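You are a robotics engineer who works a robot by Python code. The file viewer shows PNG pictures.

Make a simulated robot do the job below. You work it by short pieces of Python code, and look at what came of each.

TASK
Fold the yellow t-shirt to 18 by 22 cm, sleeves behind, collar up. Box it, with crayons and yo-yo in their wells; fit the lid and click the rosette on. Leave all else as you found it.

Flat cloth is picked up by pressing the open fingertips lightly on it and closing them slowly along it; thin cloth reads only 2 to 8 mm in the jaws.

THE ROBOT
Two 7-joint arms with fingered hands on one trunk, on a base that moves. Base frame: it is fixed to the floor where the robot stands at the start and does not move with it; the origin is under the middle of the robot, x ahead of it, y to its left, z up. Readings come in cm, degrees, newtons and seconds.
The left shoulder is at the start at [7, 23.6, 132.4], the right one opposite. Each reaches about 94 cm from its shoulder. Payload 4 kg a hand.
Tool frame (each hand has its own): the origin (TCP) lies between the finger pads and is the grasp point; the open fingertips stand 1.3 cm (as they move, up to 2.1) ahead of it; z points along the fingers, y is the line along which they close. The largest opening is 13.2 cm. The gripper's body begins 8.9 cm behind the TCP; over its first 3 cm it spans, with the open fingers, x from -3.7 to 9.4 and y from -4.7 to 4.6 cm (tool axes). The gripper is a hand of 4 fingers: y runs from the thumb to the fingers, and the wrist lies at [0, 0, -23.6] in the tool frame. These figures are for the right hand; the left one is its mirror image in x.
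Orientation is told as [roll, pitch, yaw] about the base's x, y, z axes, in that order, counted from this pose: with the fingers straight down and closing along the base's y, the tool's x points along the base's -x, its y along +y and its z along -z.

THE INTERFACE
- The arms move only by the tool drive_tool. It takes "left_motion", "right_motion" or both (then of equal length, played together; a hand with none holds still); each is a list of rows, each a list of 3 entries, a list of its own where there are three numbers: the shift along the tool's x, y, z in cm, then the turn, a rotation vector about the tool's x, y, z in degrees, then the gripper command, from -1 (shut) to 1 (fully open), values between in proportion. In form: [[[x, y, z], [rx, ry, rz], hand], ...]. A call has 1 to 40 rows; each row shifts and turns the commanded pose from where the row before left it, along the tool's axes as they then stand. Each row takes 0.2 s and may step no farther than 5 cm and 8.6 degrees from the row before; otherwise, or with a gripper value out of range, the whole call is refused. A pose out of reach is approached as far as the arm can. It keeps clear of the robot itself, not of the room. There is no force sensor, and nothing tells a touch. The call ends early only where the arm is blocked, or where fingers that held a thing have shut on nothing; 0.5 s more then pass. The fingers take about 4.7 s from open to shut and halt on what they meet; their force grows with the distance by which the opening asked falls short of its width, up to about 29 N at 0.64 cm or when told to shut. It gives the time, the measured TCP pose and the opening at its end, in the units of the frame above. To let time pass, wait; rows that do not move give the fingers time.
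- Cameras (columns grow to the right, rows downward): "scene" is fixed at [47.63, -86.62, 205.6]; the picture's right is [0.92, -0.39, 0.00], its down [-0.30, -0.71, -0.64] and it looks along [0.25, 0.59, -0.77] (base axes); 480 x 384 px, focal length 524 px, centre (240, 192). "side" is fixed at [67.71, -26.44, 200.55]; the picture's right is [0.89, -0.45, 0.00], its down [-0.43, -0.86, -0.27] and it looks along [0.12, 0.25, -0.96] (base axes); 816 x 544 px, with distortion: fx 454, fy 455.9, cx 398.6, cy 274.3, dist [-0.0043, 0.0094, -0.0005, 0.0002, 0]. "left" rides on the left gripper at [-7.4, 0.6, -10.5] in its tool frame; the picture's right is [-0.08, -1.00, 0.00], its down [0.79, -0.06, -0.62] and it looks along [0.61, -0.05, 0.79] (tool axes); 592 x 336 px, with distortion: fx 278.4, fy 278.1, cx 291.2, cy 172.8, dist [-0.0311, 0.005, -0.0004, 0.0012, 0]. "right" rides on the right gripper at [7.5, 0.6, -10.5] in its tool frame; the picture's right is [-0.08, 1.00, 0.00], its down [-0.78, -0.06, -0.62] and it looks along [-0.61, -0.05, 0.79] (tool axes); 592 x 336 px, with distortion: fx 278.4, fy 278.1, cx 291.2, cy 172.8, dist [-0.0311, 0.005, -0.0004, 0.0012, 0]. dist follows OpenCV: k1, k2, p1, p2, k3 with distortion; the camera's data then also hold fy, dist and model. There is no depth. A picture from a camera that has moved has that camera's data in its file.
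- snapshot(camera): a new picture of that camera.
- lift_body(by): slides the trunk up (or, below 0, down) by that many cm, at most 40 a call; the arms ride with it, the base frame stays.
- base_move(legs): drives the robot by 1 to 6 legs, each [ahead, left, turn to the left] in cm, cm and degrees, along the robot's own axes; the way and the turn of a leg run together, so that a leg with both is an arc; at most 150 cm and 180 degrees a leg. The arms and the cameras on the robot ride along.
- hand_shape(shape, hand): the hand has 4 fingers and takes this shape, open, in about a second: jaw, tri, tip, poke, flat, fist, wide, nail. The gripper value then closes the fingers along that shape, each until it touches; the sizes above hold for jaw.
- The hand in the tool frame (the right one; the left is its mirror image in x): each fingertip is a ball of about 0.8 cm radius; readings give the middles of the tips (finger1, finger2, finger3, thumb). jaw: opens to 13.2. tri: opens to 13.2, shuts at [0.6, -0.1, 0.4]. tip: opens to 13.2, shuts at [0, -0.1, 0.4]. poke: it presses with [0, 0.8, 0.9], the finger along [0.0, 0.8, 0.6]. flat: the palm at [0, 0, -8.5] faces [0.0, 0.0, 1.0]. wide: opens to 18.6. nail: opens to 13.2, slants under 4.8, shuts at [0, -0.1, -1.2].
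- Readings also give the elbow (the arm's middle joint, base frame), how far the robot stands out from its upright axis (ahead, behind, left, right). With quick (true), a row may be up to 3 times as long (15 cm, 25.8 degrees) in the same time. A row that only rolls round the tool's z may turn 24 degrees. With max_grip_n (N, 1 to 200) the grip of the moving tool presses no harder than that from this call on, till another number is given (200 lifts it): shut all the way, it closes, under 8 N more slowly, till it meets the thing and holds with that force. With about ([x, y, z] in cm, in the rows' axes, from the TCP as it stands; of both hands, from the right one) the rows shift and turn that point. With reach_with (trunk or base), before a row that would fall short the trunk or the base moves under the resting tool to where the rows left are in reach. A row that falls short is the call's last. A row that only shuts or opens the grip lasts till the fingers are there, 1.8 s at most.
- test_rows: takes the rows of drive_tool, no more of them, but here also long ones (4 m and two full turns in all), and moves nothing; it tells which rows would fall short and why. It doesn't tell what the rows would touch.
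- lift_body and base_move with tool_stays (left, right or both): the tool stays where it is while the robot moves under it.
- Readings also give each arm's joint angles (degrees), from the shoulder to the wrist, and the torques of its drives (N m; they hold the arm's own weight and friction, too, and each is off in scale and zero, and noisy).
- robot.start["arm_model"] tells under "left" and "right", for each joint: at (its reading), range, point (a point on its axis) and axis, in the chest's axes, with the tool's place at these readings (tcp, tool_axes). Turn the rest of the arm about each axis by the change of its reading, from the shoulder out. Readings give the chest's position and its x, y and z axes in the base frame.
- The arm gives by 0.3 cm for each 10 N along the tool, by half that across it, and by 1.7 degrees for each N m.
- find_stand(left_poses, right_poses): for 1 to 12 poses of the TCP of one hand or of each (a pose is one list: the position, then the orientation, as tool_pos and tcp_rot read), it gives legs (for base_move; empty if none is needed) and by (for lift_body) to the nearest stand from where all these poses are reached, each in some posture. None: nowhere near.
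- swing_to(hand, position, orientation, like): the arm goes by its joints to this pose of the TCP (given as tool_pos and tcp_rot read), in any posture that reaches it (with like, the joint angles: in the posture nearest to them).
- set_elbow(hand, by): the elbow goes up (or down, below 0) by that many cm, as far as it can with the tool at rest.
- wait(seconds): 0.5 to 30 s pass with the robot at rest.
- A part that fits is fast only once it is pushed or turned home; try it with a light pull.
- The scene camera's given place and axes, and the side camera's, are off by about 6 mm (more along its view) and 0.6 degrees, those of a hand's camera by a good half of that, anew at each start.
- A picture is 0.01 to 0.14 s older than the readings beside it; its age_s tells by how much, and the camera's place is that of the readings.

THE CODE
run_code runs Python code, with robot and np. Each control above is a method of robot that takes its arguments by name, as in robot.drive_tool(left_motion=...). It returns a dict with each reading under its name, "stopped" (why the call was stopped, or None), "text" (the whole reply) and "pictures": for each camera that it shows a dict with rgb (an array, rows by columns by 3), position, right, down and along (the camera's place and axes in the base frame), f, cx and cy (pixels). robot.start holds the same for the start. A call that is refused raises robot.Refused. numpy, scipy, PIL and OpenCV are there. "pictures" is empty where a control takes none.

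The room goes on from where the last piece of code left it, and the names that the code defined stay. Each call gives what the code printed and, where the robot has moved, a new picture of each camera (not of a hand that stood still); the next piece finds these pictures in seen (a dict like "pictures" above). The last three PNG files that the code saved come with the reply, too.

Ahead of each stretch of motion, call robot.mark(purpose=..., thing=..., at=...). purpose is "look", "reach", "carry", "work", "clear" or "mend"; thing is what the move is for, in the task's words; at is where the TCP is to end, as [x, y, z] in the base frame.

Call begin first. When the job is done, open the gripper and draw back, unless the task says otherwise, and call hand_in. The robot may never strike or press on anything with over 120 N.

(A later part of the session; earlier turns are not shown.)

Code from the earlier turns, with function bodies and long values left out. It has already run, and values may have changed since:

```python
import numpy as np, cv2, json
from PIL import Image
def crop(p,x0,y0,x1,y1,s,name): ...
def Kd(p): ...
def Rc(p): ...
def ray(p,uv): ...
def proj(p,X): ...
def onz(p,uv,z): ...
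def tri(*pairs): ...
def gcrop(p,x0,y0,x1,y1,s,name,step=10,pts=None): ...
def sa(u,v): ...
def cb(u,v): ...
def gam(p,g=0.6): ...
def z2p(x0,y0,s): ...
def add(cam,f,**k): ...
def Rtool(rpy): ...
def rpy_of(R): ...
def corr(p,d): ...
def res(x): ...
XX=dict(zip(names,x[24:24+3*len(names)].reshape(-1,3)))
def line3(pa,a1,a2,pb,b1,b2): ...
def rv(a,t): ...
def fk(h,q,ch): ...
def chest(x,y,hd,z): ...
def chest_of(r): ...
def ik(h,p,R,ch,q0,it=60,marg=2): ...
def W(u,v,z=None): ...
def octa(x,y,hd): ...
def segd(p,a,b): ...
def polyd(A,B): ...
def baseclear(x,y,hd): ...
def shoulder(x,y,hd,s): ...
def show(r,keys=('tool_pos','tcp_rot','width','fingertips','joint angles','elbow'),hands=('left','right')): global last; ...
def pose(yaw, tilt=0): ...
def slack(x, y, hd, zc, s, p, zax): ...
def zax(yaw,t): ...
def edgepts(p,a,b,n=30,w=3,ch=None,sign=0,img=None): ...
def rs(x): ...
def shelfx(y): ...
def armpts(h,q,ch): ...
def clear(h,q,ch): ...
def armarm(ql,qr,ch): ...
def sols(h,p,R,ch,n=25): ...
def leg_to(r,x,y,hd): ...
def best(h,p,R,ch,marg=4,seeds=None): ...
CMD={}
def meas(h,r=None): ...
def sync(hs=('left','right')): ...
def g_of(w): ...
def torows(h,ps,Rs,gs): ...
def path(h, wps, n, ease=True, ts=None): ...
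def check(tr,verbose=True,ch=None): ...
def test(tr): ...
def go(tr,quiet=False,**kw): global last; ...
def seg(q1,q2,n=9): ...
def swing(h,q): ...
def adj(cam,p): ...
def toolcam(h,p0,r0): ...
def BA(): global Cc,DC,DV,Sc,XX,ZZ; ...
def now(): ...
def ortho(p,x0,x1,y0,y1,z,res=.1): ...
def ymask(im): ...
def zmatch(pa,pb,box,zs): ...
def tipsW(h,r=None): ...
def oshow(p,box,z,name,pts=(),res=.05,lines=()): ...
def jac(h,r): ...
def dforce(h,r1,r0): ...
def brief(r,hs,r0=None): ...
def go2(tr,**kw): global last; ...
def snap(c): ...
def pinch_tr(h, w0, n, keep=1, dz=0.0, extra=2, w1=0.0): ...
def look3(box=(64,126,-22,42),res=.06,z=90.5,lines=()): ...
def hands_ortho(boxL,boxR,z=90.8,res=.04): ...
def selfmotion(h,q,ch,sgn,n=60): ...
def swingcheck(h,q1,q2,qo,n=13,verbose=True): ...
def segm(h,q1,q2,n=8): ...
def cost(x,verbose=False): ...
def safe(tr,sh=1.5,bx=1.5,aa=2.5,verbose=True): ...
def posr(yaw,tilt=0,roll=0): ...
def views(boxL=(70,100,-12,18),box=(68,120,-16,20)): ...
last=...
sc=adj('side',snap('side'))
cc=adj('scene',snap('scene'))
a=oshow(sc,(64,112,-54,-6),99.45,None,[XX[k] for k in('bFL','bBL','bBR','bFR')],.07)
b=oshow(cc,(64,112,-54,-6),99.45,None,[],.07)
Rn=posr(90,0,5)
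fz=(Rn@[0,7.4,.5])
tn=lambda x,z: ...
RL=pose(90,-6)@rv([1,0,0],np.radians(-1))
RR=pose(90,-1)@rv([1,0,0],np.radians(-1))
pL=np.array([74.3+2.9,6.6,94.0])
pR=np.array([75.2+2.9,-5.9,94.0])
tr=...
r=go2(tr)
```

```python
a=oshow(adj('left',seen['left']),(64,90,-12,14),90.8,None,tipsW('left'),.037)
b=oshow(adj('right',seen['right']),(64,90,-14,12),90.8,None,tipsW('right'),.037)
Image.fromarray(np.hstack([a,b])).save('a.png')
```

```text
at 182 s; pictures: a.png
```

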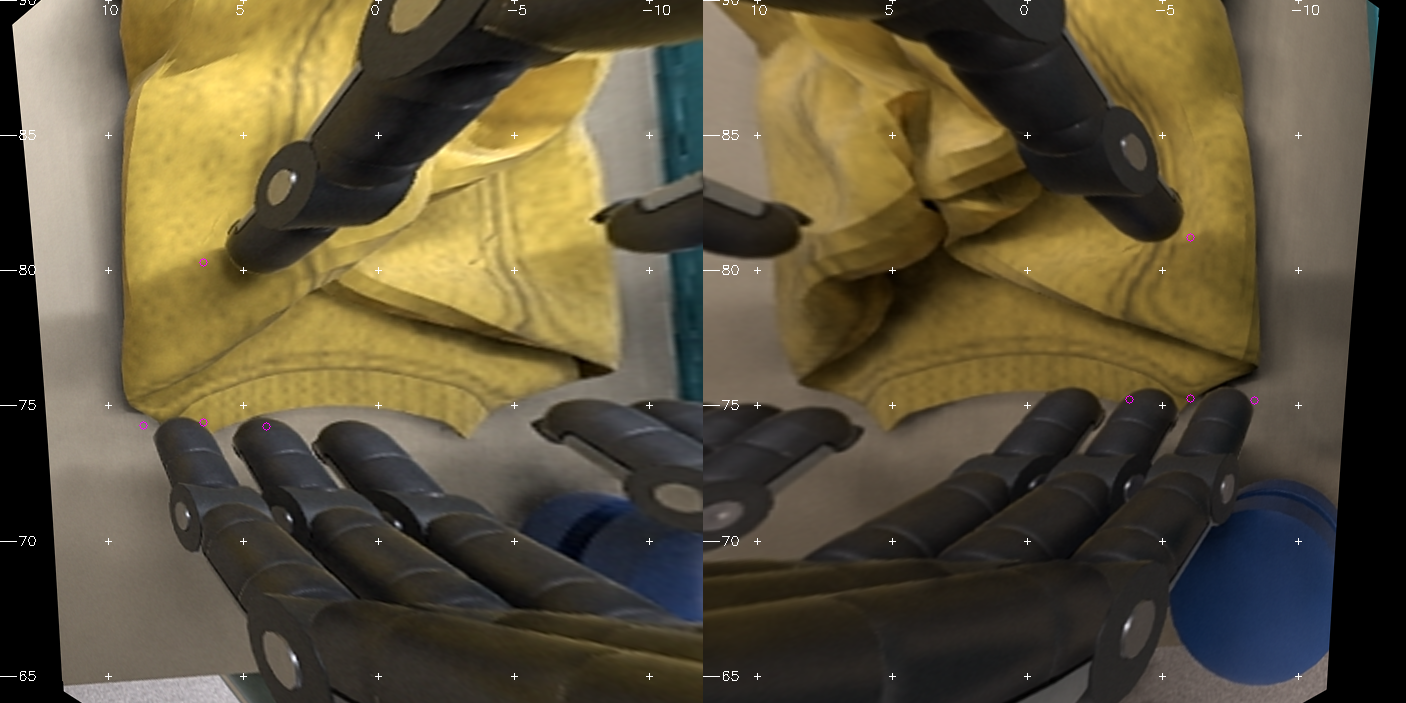

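```python
RL=pose(90,-4.5)@rv([1,0,0],np.radians(1));RR=pose(90,-1)@rv([1,0,0],np.radians(0))
pL=np.array([77.3,6.7,91.6]);pR=np.array([78.4,-5.9,91.6])
tr={'left':path('left',[(pL+[0,0,.8],RL),(pL,RL)],6,ts=[.55,1]),'right':path('right',[(pR+[0,0,.8],RR),(pR,RR)],6,ts=[.55,1])}
if safe(tr,bx=-.5):
    r0=last;r=go2(tr);brief(r,['left','right'],r0);print(tipsW('left')[:,2],tipsW('right')[:,2])
    robot.mark(purpose='work',thing='yellow t-shirt',at=[78.4,-5.9,91.6])
    r=go2({'left':pinch_tr('left',4.2,11,0,extra=3),'right':pinch_tr('right',4.2,11,0,extra=3)});brief(r,['left','right'],r0);print(r['left_fingertips'],r['right_fingertips'])
```

```text
left err 0.0 shelf,box [21.  16.2] ymax 27.4 qend [  96.   41. -118.  102.  -62.    3.  -53.] step 0.5 1.0
right err 0.0 shelf,box [17.   0.3] ymax -1.0 qend [ 100.  -11. -122.   83.  -58.   14.   28.] step 0.6 0.4
arm-arm 4.0 | every row is in reach | OK
left cmdz 91.60 d [-0.06 -0.11  0.13] w 4.22 f2 [-0.01  2.79  0.51] th [-0.02 -3.14  0.43] tipz [91.18 91.35] F [ 1. -0.  1.]
right cmdz 91.60 d [ 0.08 -0.15  0.16] w 4.11 f2 [-0.01  2.88  0.62] th [-0.05 -3.07  0.38] tipz [91.13 91.38] F [ 0. -0.  5.]
[90.97 91.18 91.38 91.35] [91.16 91.13 91.24 91.38]
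left cmdz 91.60 d [-0.05 -0.13  0.09] w 0.52 f2 [0.04 1.17 0.49] th [ 0.02 -0.54  0.02] tipz [91.19 91.68] F [-1. -2. -0.]
right cmdz 91.60 d [ 0.05 -0.11  0.02] w 0.48 f2 [0.01 1.33 0.49] th [ 0.02 -0.47  0.12] tipz [91.13 91.5 ] F [0. 0. 2.]
[[-2.37, 0.53, 0.32], [0.04, 1.17, 0.49], [2.25, 0.27, 0.21], [0.02, -0.54, 0.02]] [[2.36, 0.6, 0.33], [0.01, 1.33, 0.49], [-2.3, 0.37, 0.27], [0.02, -0.47, 0.12]]
at 187 s; pictures: scene, right, left, side
```

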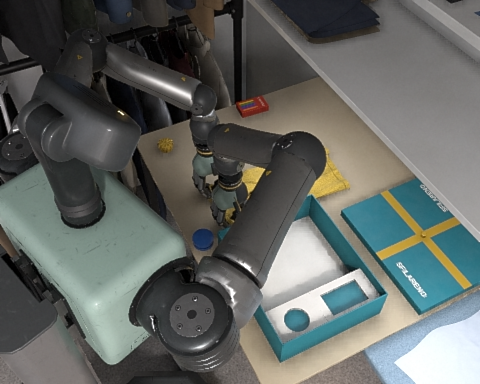

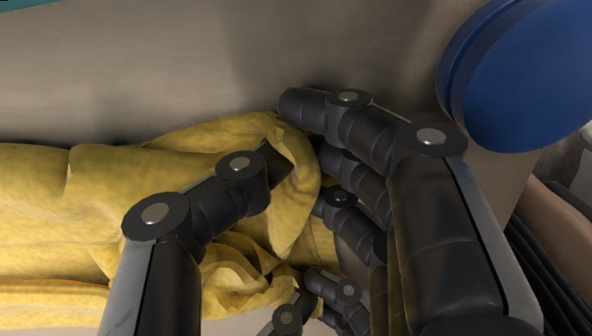

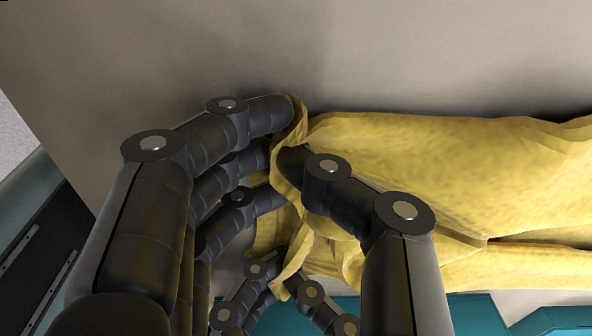

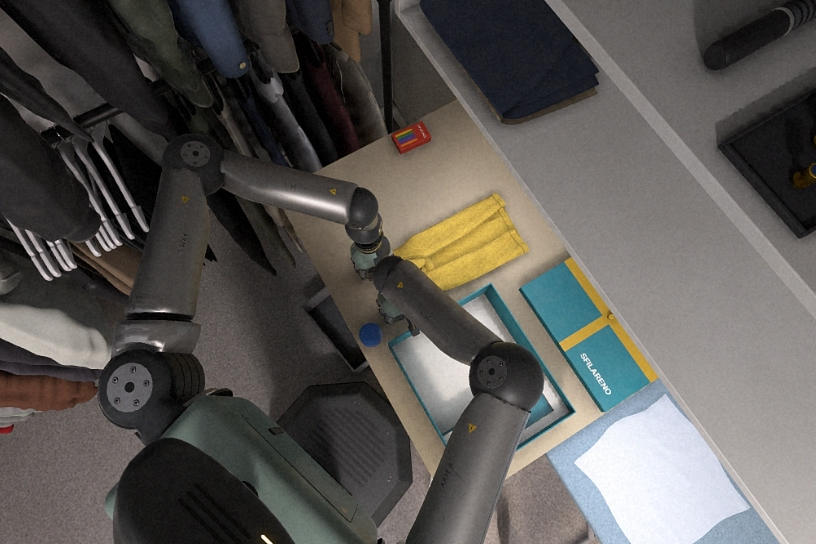

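```python
import inspect
s=snap('side');sc=snap('scene')
Image.fromarray(s['rgb']).save('a.png')
Image.fromarray(sc['rgb']).resize((960,768),Image.LANCZOS).save('b.png')
a=oshow(adj('side',s),(60,125,-20,22),90.7,'c.png',[meas('left')[0],meas('right')[0]],.07)
print(last['left_width'],last['right_width'])
```

```text
0.52 0.48
at 187 s; pictures: a.png, b.png, c.png
```

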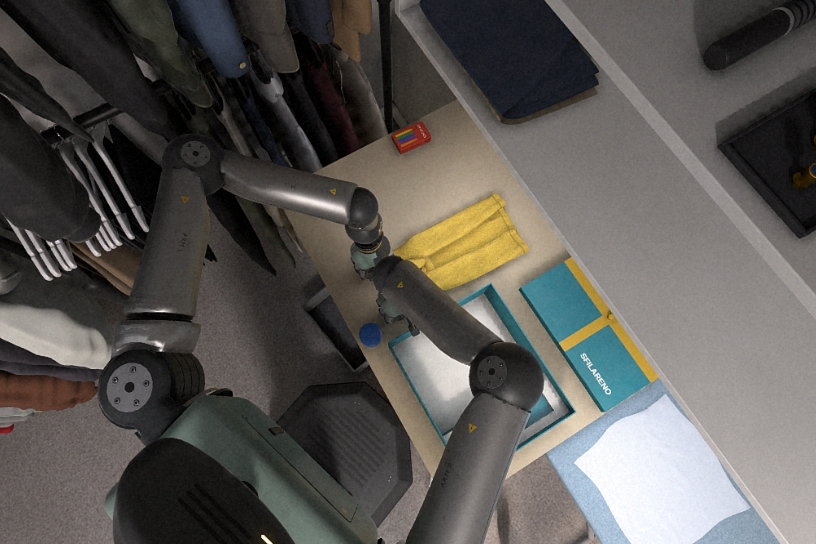

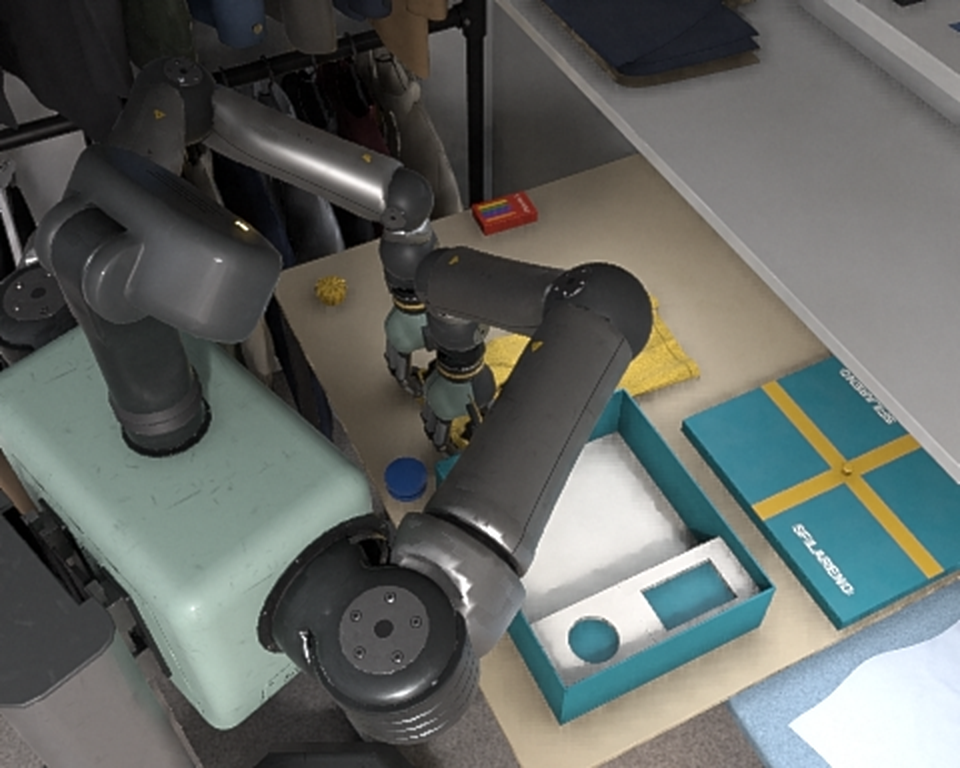

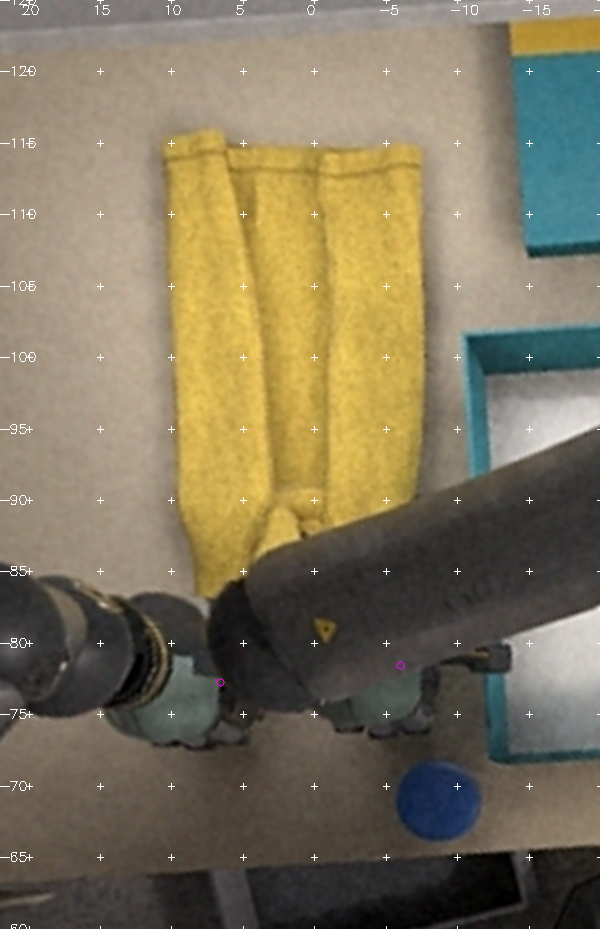

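```python
RL=CMD['left'][1];RR=CMD['right'][1]
tr={'left':path('left',[((76.2,7.0,96),RL),((73.2,7.6,102),RL)],7),
    'right':path('right',[((77.1,-5.6,96),RR),((73.8,-5.0,102),RR)],7)}
if safe(tr,aa=1.0):
    robot.mark(purpose='work',thing='yellow t-shirt',at=[73.5,1.3,102])
    r=go2(tr);brief(r,['left','right'])
```

```text
left err 0.0 shelf,box [21.8 16.5] ymax 29.4 qend [ 109.   50. -114.  115.  -73.    9.  -49.] step 2.0 0.0
right err 0.0 shelf,box [17.4  1.4] ymax -0.1 qend [ 111.  -11. -112.   91.  -64.   20.   35.] step 2.0 0.0
arm-arm 4.0 | every row is in reach | NOT OK
at 187 s; pictures: scene, side
```

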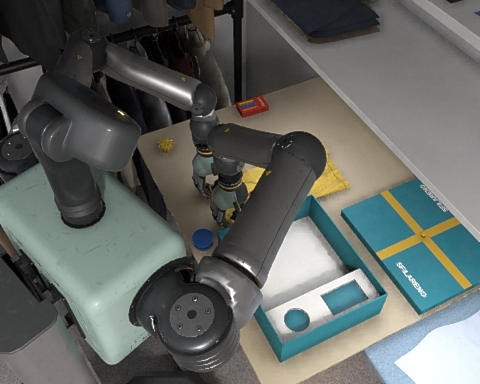

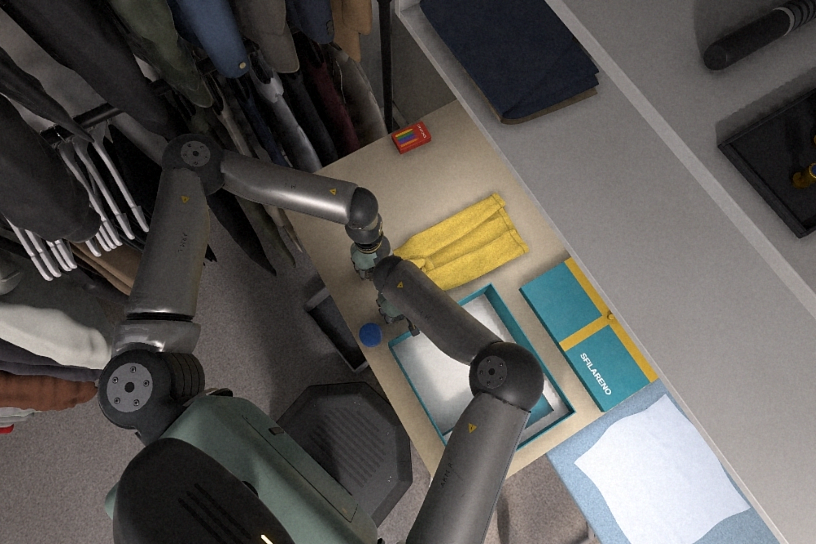

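```python
if safe(tr,bx=1.0,aa=1.0):
    robot.mark(purpose='work',thing='yellow t-shirt',at=[73.5,1.3,102])
    r=go2(tr);brief(r,['left','right'])
```

```text
left err 0.0 shelf,box [21.8 16.5] ymax 29.4 qend [ 109.   50. -114.  115.  -73.    9.  -49.] step 2.0 0.0
right err 0.0 shelf,box [17.4  1.4] ymax -0.1 qend [ 111.  -11. -112.   91.  -64.   20.   35.] step 2.0 0.0
arm-arm 4.0 | every row is in reach | OK
left cmdz 102.00 d [-0.05 -0.21  0.05] w 0.11 f2 [0.08 1.25 0.66] th [ 0.01 -0.38  0.08] tipz [101.38 101.98] F 
right cmdz 102.00 d [-0.04 -0.12  0.06] w 0.48 f2 [0.01 1.33 0.49] th [ 0.02 -0.47  0.12] tipz [101.57 101.94] F
at 189 s; pictures: scene, right, left, side
```

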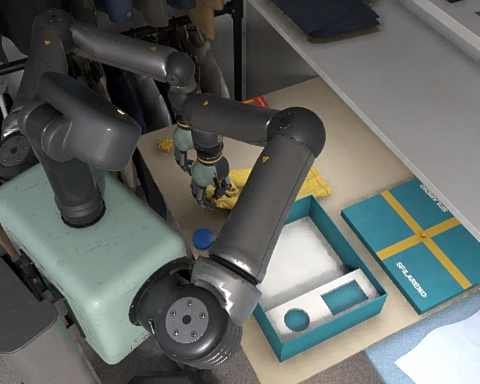

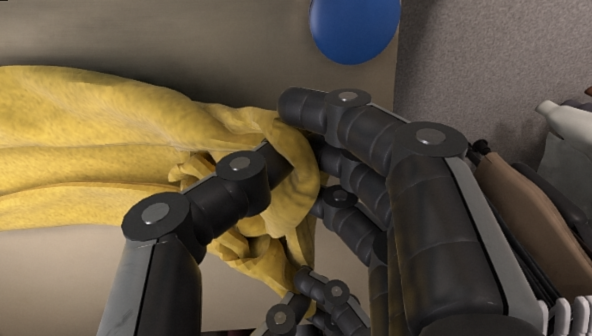

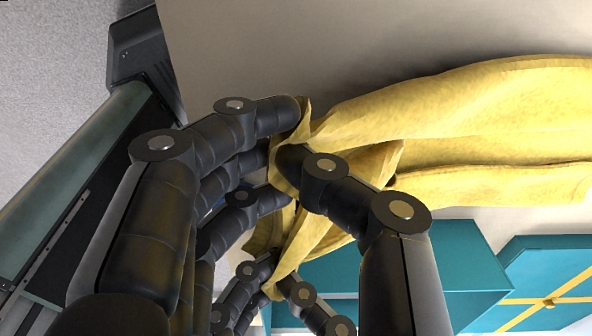

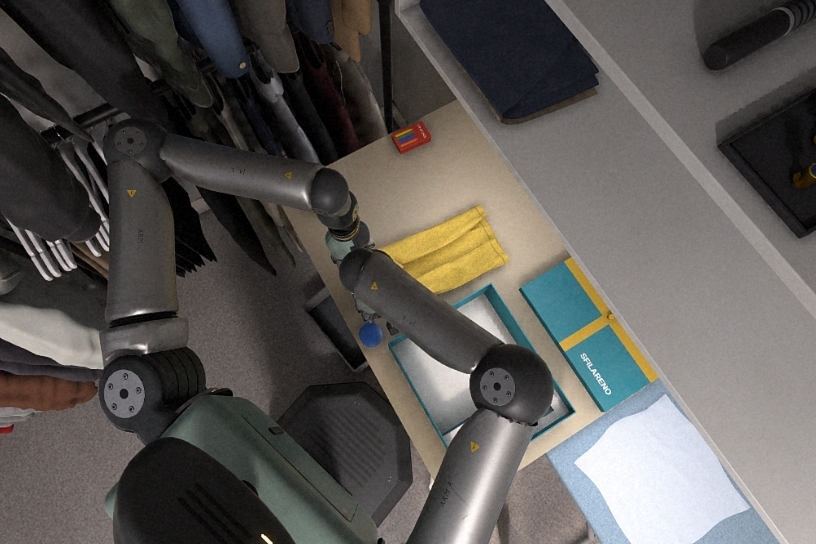

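```python
L=Image.fromarray(seen['left']['rgb']).crop((150,30,450,336)).resize((900,918),Image.LANCZOS)
Rr=Image.fromarray(seen['right']['rgb']).crop((120,30,420,336)).resize((900,918),Image.LANCZOS)
Image.fromarray(np.hstack([np.array(L),np.array(Rr)])).save('a.png')
Image.fromarray(seen['scene']['rgb']).crop((160,120,350,270)).resize((950,750),Image.LANCZOS).save('b.png')
a=oshow(adj('side',seen['side']),(60,125,-20,22),90.7,'c.png',[meas('left')[0],meas('right')[0]],.07)
print(last['left_fingertips'],last['right_fingertips'])
```

```text
[[-2.23, 0.29, 0.29], [0.08, 1.25, 0.66], [2.32, 0.17, 0.2], [0.01, -0.38, 0.08]] [[2.27, 0.53, 0.41], [0.01, 1.33, 0.49], [-2.3, 0.37, 0.27], [0.02, -0.47, 0.12]]
at 189 s; pictures: a.png, b.png, c.png
```

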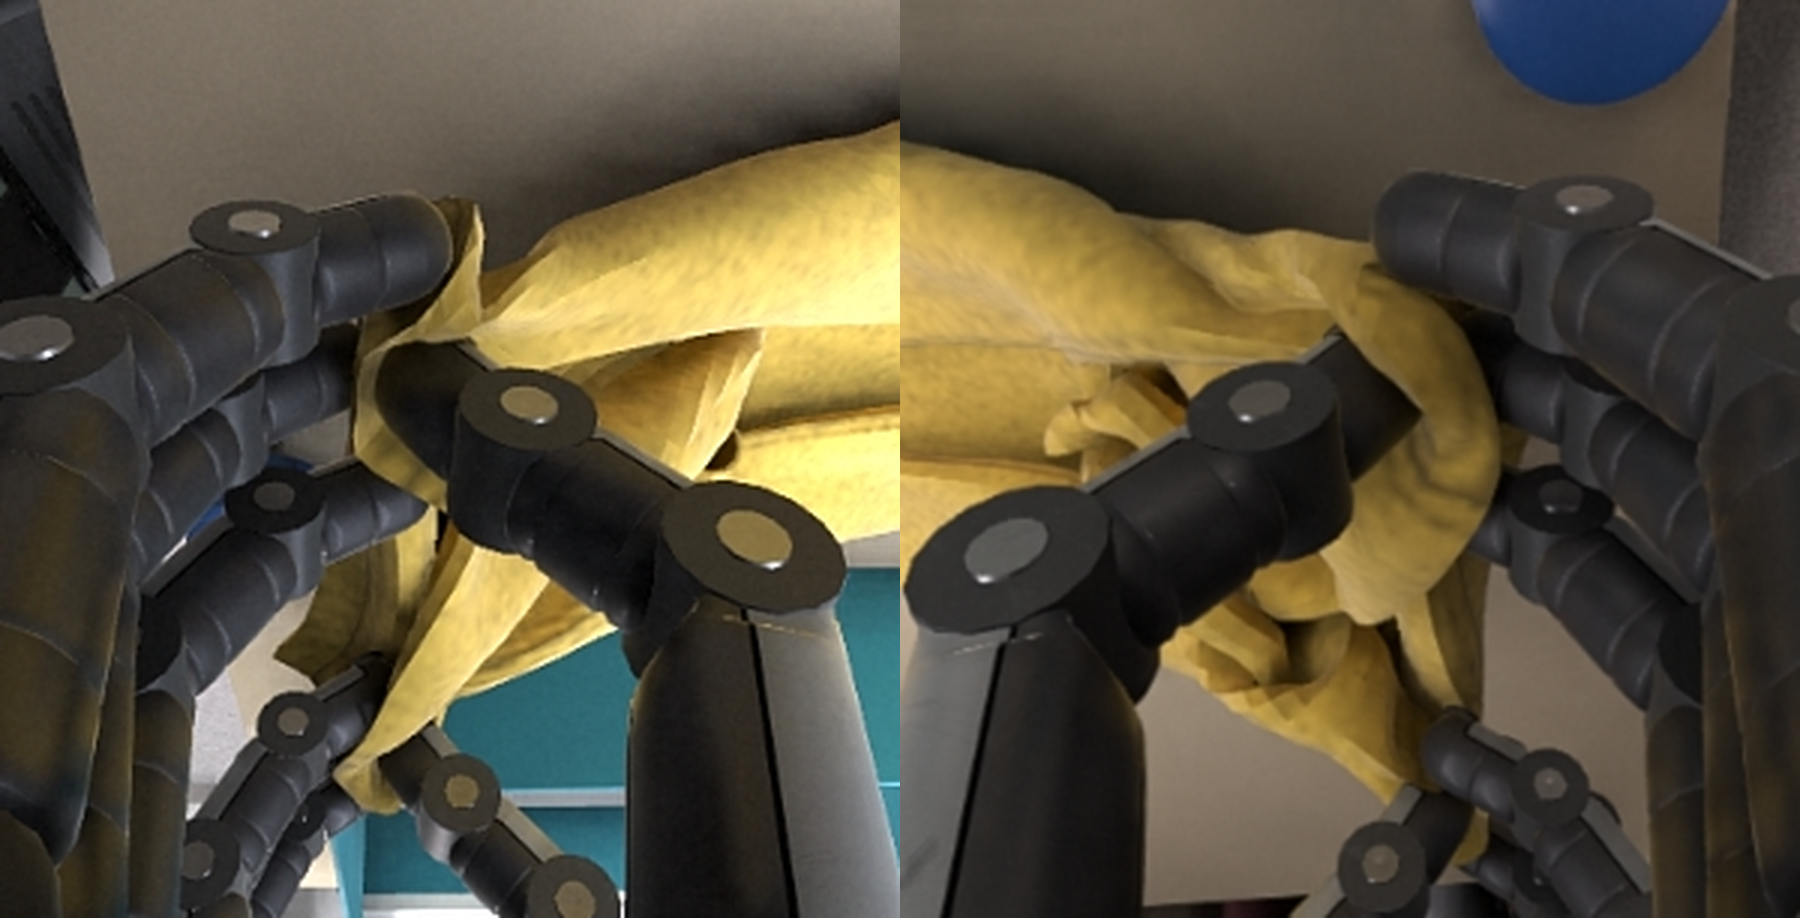

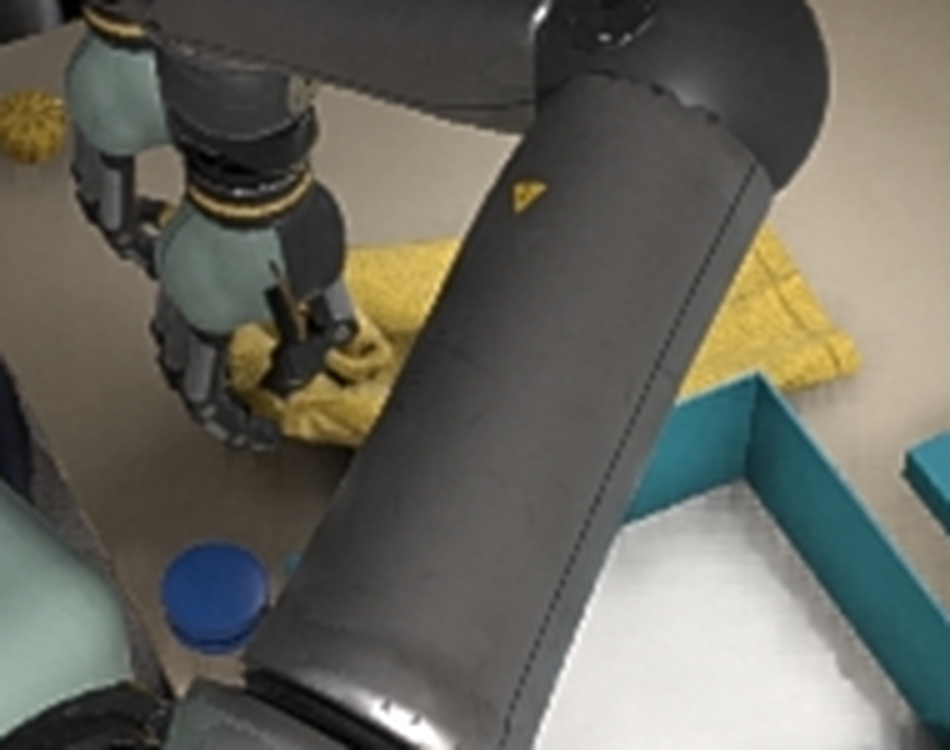

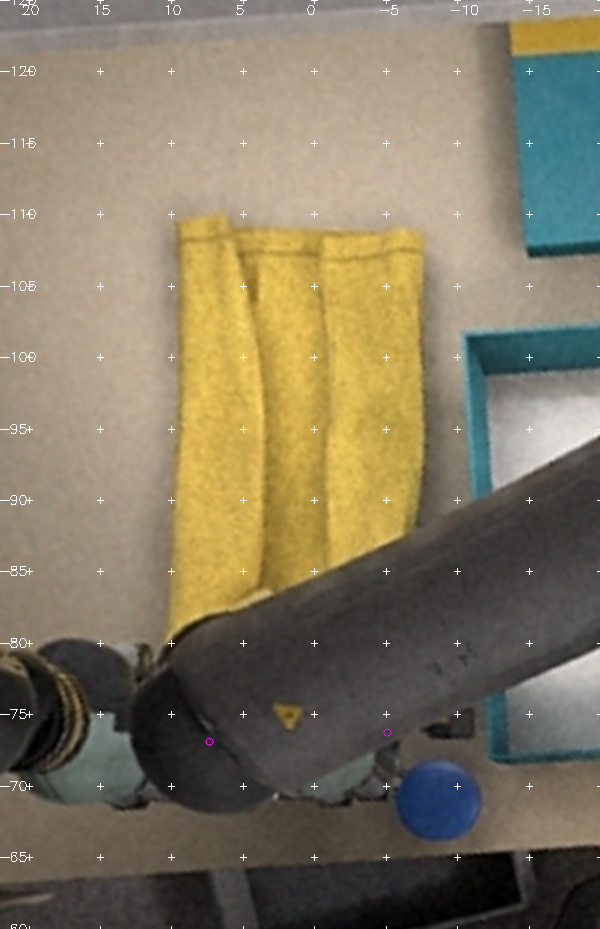

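```python
tr={'left':path('left',[((70.2,7.9,105),RL),((68.0,8.0,108.5),RL)],6),
    'right':path('right',[((70.6,-4.7,105),RR),((68.2,-4.6,108.5),RR)],6)}
if safe(tr,bx=1.0,aa=1.0):
    robot.mark(purpose='work',thing='yellow t-shirt',at=[68,1.7,108.5])
    r=go2(tr);brief(r,['left','right'])
    s=snap('side');oshow(adj('side',s),(60,125,-20,22),90.7,'c.png',[meas('left')[0],meas('right')[0]],.07)
```

```text
left err 0.0 shelf,box [25.7 21.8] ymax 30.5 qend [ 118.   58. -111.  126.  -80.   16.  -46.] step 1.7 0.0
right err 0.0 shelf,box [20.9 11.4] ymax 0.3 qend [ 117.  -13. -103.   96.  -68.   25.   42.] step 1.7 0.0
arm-arm 3.9 | every row is in reach | OK
left cmdz 108.50 d [ 0.   -0.16 -0.03] w 0.11 f2 [0.08 1.25 0.66] th [ 0.01 -0.38  0.08] tipz [107.8 108.4] F 
right cmdz 108.50 d [ 0.   -0.13  0.  ] w 0.48 f2 [0.01 1.33 0.49] th [ 0.02 -0.47  0.12] tipz [108.01 108.38] F
at 192 s; pictures: scene, right, left, side, c.png
```

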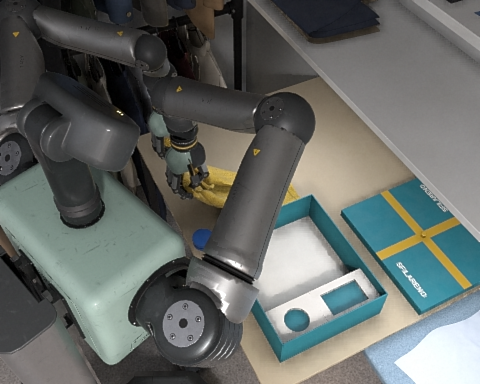

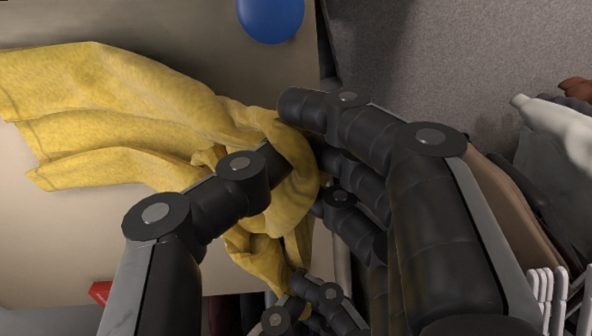

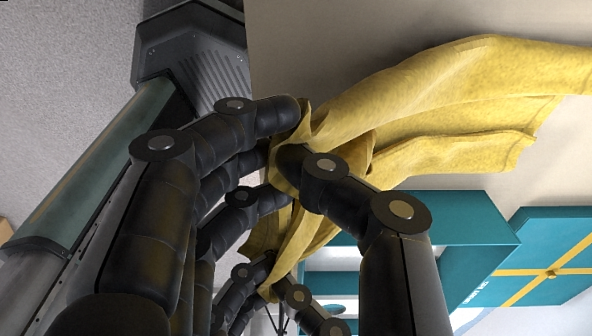

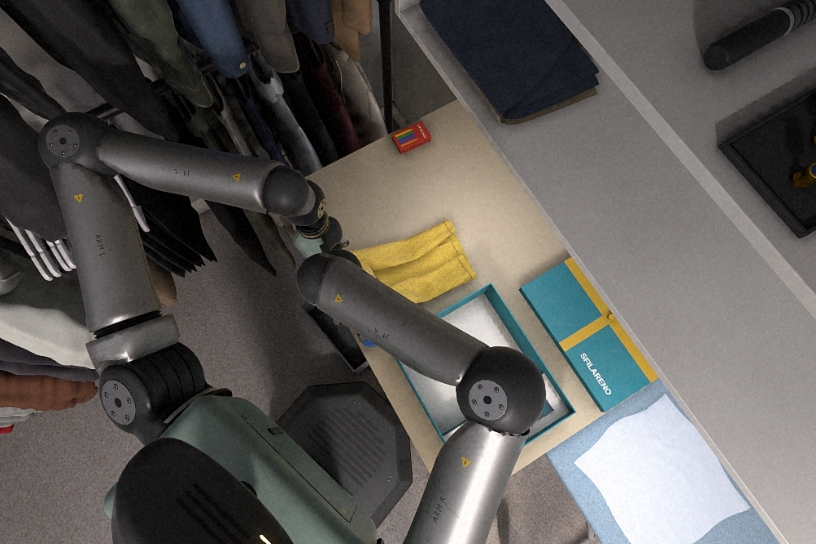

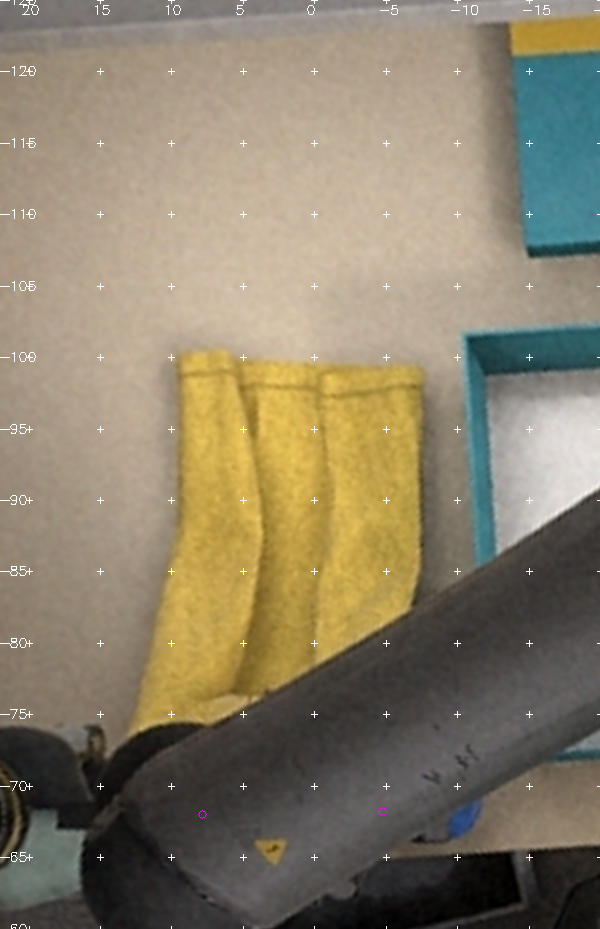

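```python
def both(wps,n,yl=None,yr=None,**k):
    return {'left':path('left',[((x,yl[i],z),RL) for i,(x,z) in enumerate(wps)],n,**k),'right':path('right',[((x,yr[i],z),RR) for i,(x,z) in enumerate(wps)],n,**k)}
tr=both([(71.5,107.0),(78,107.8),(84.5,106.3),(89,103.2)],11,[7.8,7.5,7.3,7.3],[-4.9,-5.2,-5.4,-5.4])
if safe(tr,bx=1.0,aa=1.0):
    robot.mark(purpose='work',thing='yellow t-shirt',at=[89,1,103.2])
    r=go2(tr);brief(r,['left','right'])
```

```text
left err 0.0 shelf,box [ 9.3 21. ] ymax 29.6 qend [ 109.   24. -122.   79.  -66.   25.  -57.] step 2.6 0.0
right err 0.0 shelf,box [ 9.7 11.9] ymax 0.2 qend [ 111.   -8. -123.   71.  -62.   31.   13.] step 2.5 0.0
arm-arm 4.0 | every row is in reach | OK
left cmdz 103.20 d [-0.03 -0.13  0.06] w 0.11 f2 [0.08 1.25 0.66] th [ 0.01 -0.38  0.08] tipz [102.58 103.19] F 
right cmdz 103.20 d [ 0.01 -0.13  0.01] w 0.48 f2 [0.01 1.33 0.49] th [ 0.02 -0.47  0.12] tipz [102.72 103.09] F
at 195 s; pictures: scene, right, left, side
```

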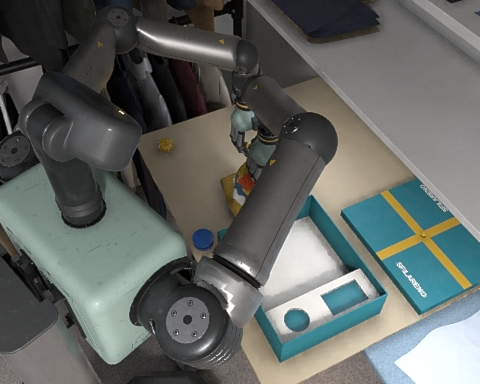

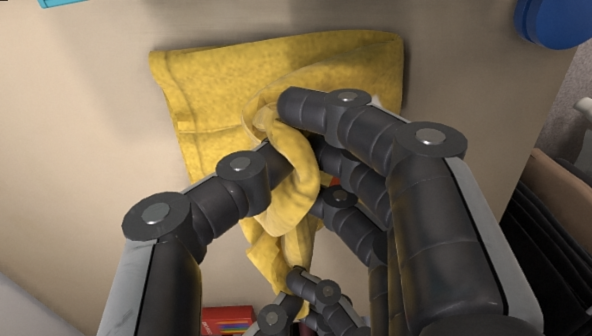

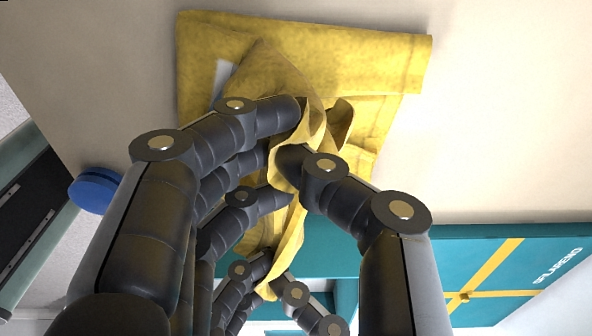

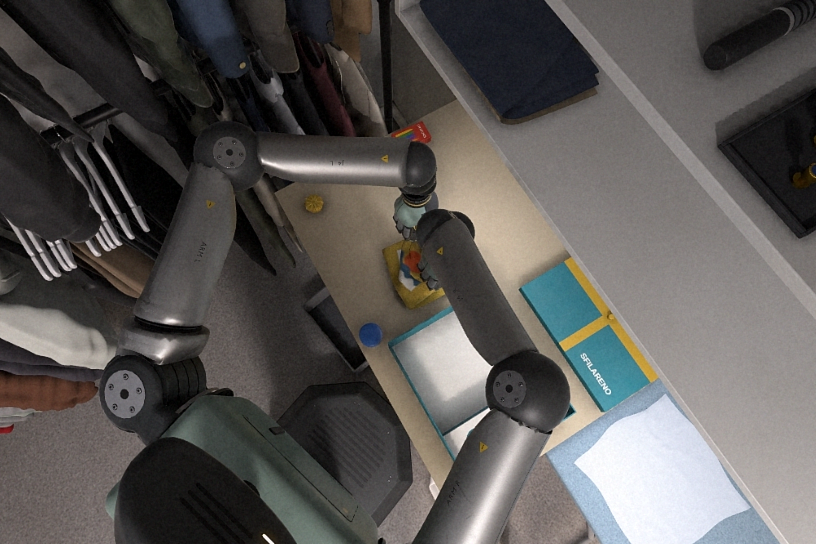

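```python
bx=(70,108,-14,16)
a=oshow(adj('side',seen['side']),bx,91,None,[meas('left')[0],meas('right')[0]],.05)
b=oshow(adj('left',seen['left']),bx,91.3,None,[meas('left')[0]],.05)
c=oshow(adj('right',seen['right']),bx,91.3,None,[meas('right')[0]],.05)
Image.fromarray(np.hstack([a,b,c])).save('a.png')
for nm,px in [('left',[(179,11),(432,35),(424,93)]),('right',[(150,51),(404,36),(178,128)])]:
    p=adj(nm,seen[nm])
    try: print(nm,[onz(p,*q,91.3) for q in px])
    except Exception as e: print(e)
```

```text
onz() takes 3 positional arguments but 4 were given
onz() takes 3 positional arguments but 4 were given
at 195 s; pictures: a.png
```

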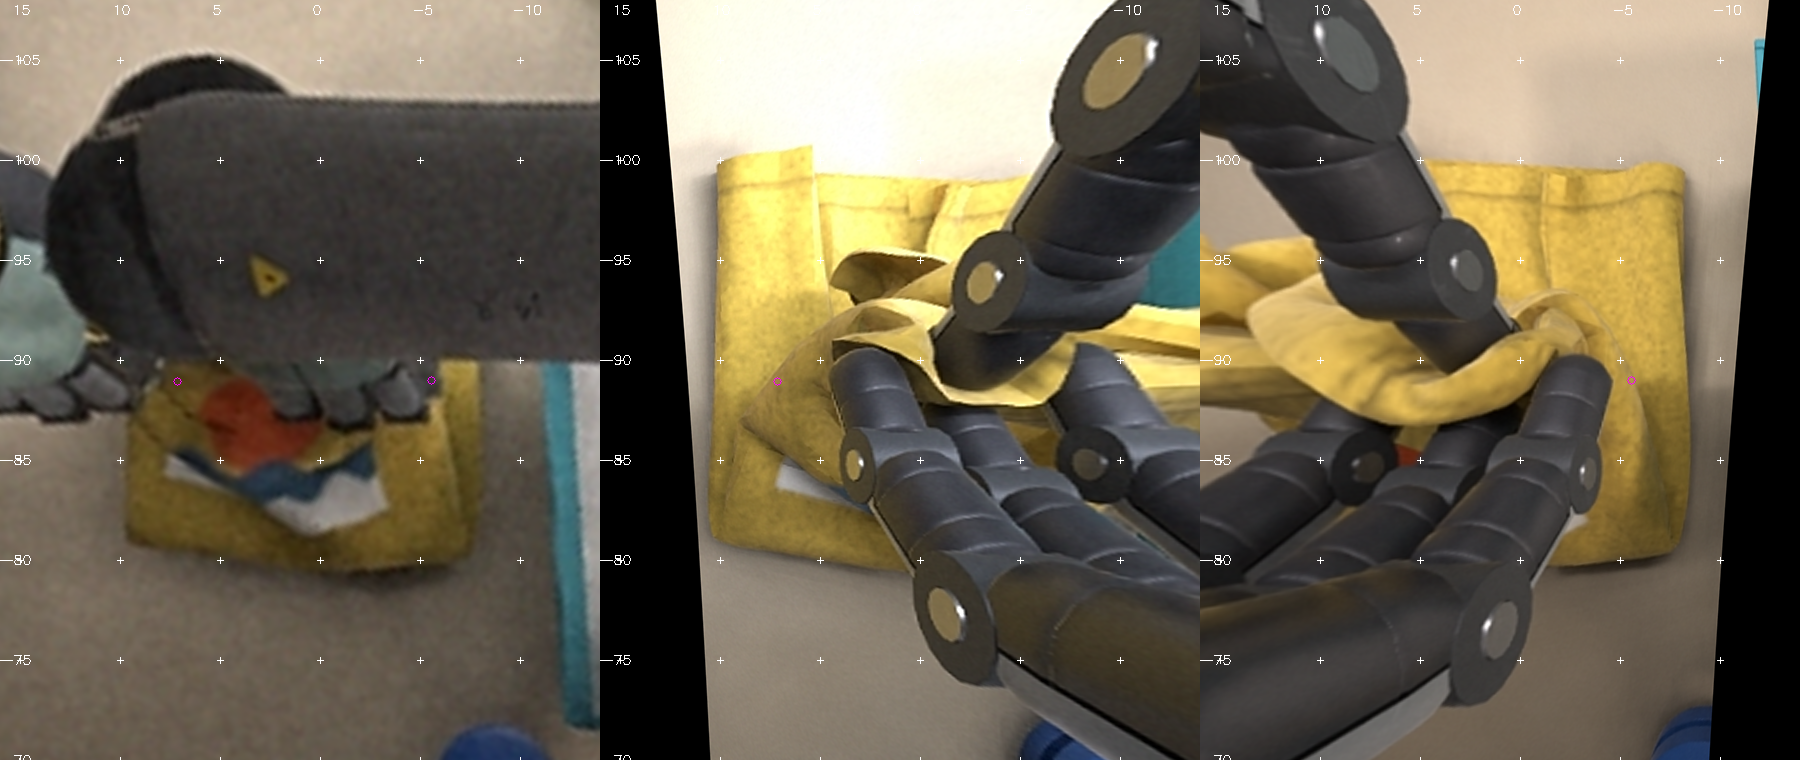

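```python
tr=both([(83.5,105.3),(77,104.9),(73.8,103.4),(77.5,104.5),(82.5,104.0),(86.5,101.8)],16,[7.3]*6,[-5.4]*6)
if safe(tr,bx=1.0,aa=1.0):
    robot.mark(purpose='work',thing='yellow t-shirt',at=[86.5,1,101.8])
    r=go2(tr);brief(r,['left','right'])
    def v3(bx=(70,108,-14,16),z=91.3,name='a.png'):
        a=oshow(adj('side',snap('side')),bx,z-.3,None,[meas('left')[0],meas('right')[0]],.05)
        b=oshow(adj('left',snap('left')),bx,z,None,[meas('left')[0]],.05)
        c=oshow(adj('right',snap('right')),bx,z,None,[meas('right')[0]],.05)
        Image.fromarray(np.hstack([a,b,c])).save(name)
    v3()
```

```text
left err 0.0 shelf,box [10.1 20.3] ymax 28.3 qend [ 109.   29. -121.   86.  -65.   21.  -55.] step 2.8 0.0
right err 0.0 shelf,box [10.6 10.5] ymax -0.5 qend [ 110.   -8. -121.   75.  -62.   28.   17.] step 2.8 0.0
arm-arm 4.0 | every row is in reach | OK
left cmdz 101.80 d [-0.03 -0.2   0.  ] w 0.11 f2 [0.08 1.25 0.66] th [ 0.01 -0.38  0.08] tipz [101.12 101.73] F 
right cmdz 101.80 d [ 0.11 -0.11 -0.04] w 0.48 f2 [0.01 1.33 0.49] th [ 0.02 -0.47  0.12] tipz [101.27 101.64] F
at 198 s; pictures: scene, right, left, side, a.png
```

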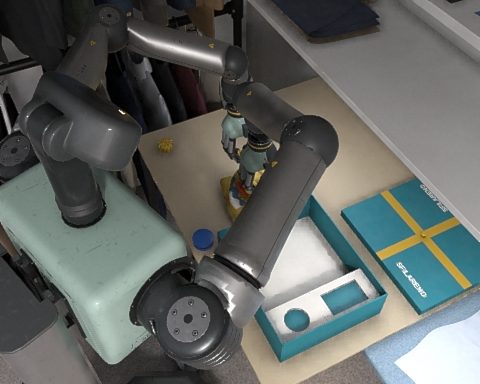

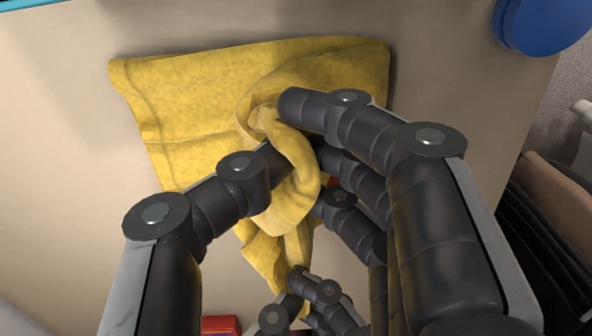

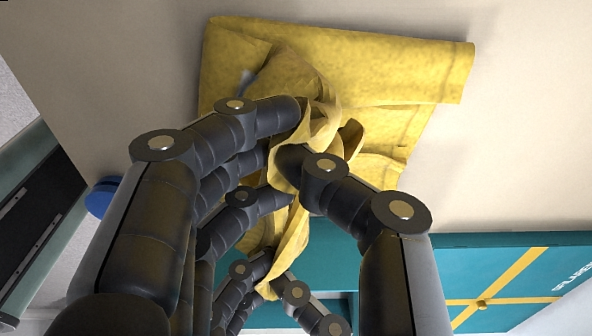

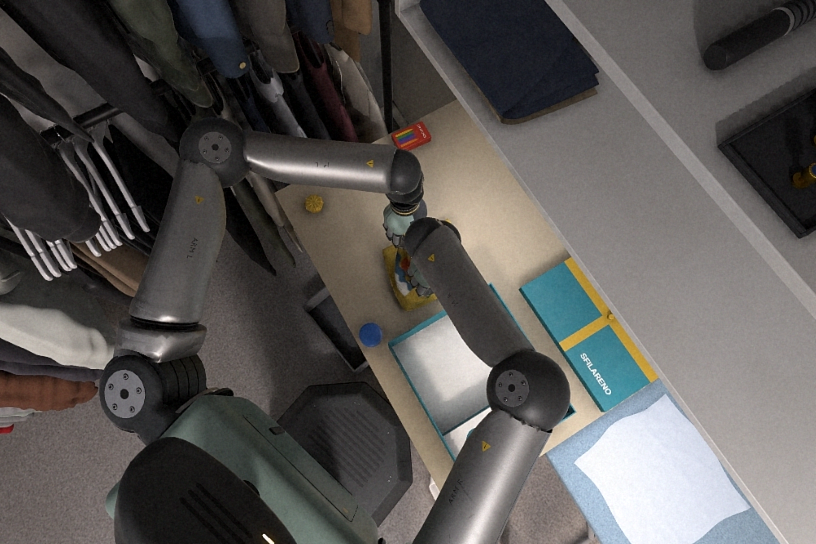

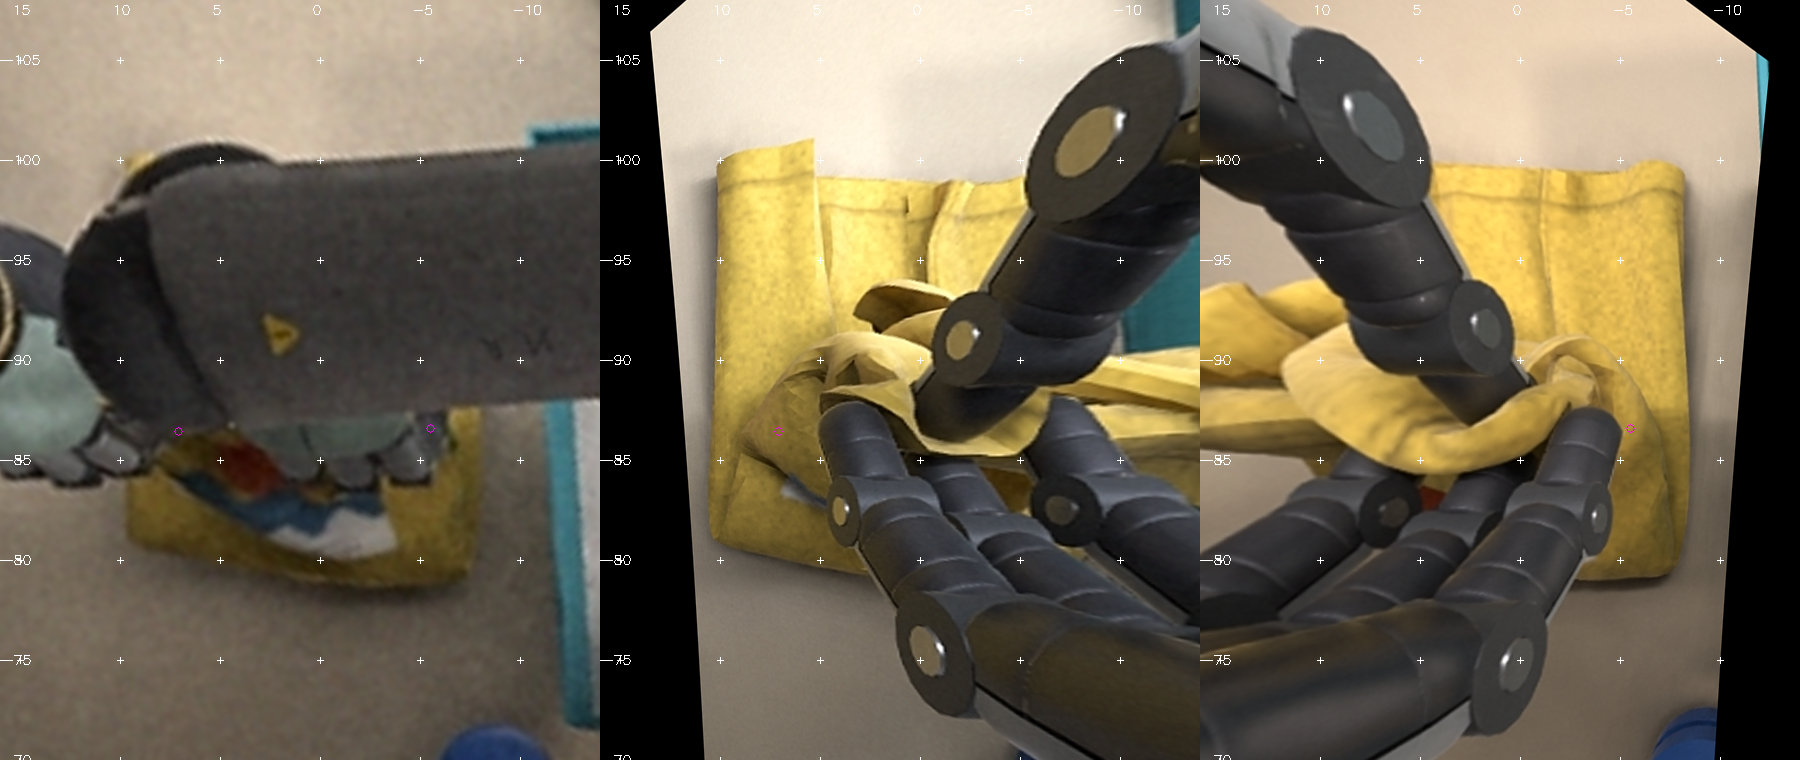

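```python
tr=both([(91.3,98.8),(94.6,95.0)],7,[7.5,7.6],[-5.5,-5.6])
if safe(tr,bx=1.0,aa=1.0):
    robot.mark(purpose='work',thing='yellow t-shirt',at=[94.6,1,95])
    r=go2(tr);brief(r,['left','right']);v3()
```

```text
left err 0.0 shelf,box [ 6.1 17. ] ymax 21.7 qend [  98.   13. -127.   57.  -60.   29.  -63.] step 1.9 0.0
right err 0.0 shelf,box [8.5 3.7] ymax -0.5 qend [ 100.  -13. -133.   54.  -57.   33.    5.] step 1.9 0.0
arm-arm 3.6 | every row is in reach | OK
left cmdz 95.00 d [ 0.06 -0.11  0.05] w 0.11 f2 [0.08 1.25 0.66] th [ 0.01 -0.38  0.08] tipz [94.37 94.98] F 
right cmdz 95.00 d [ 0.06 -0.01  0.09] w 0.48 f2 [0.01 1.33 0.49] th [ 0.02 -0.47  0.12] tipz [94.6  94.97] F
at 201 s; pictures: scene, right, left, side, a.png
```

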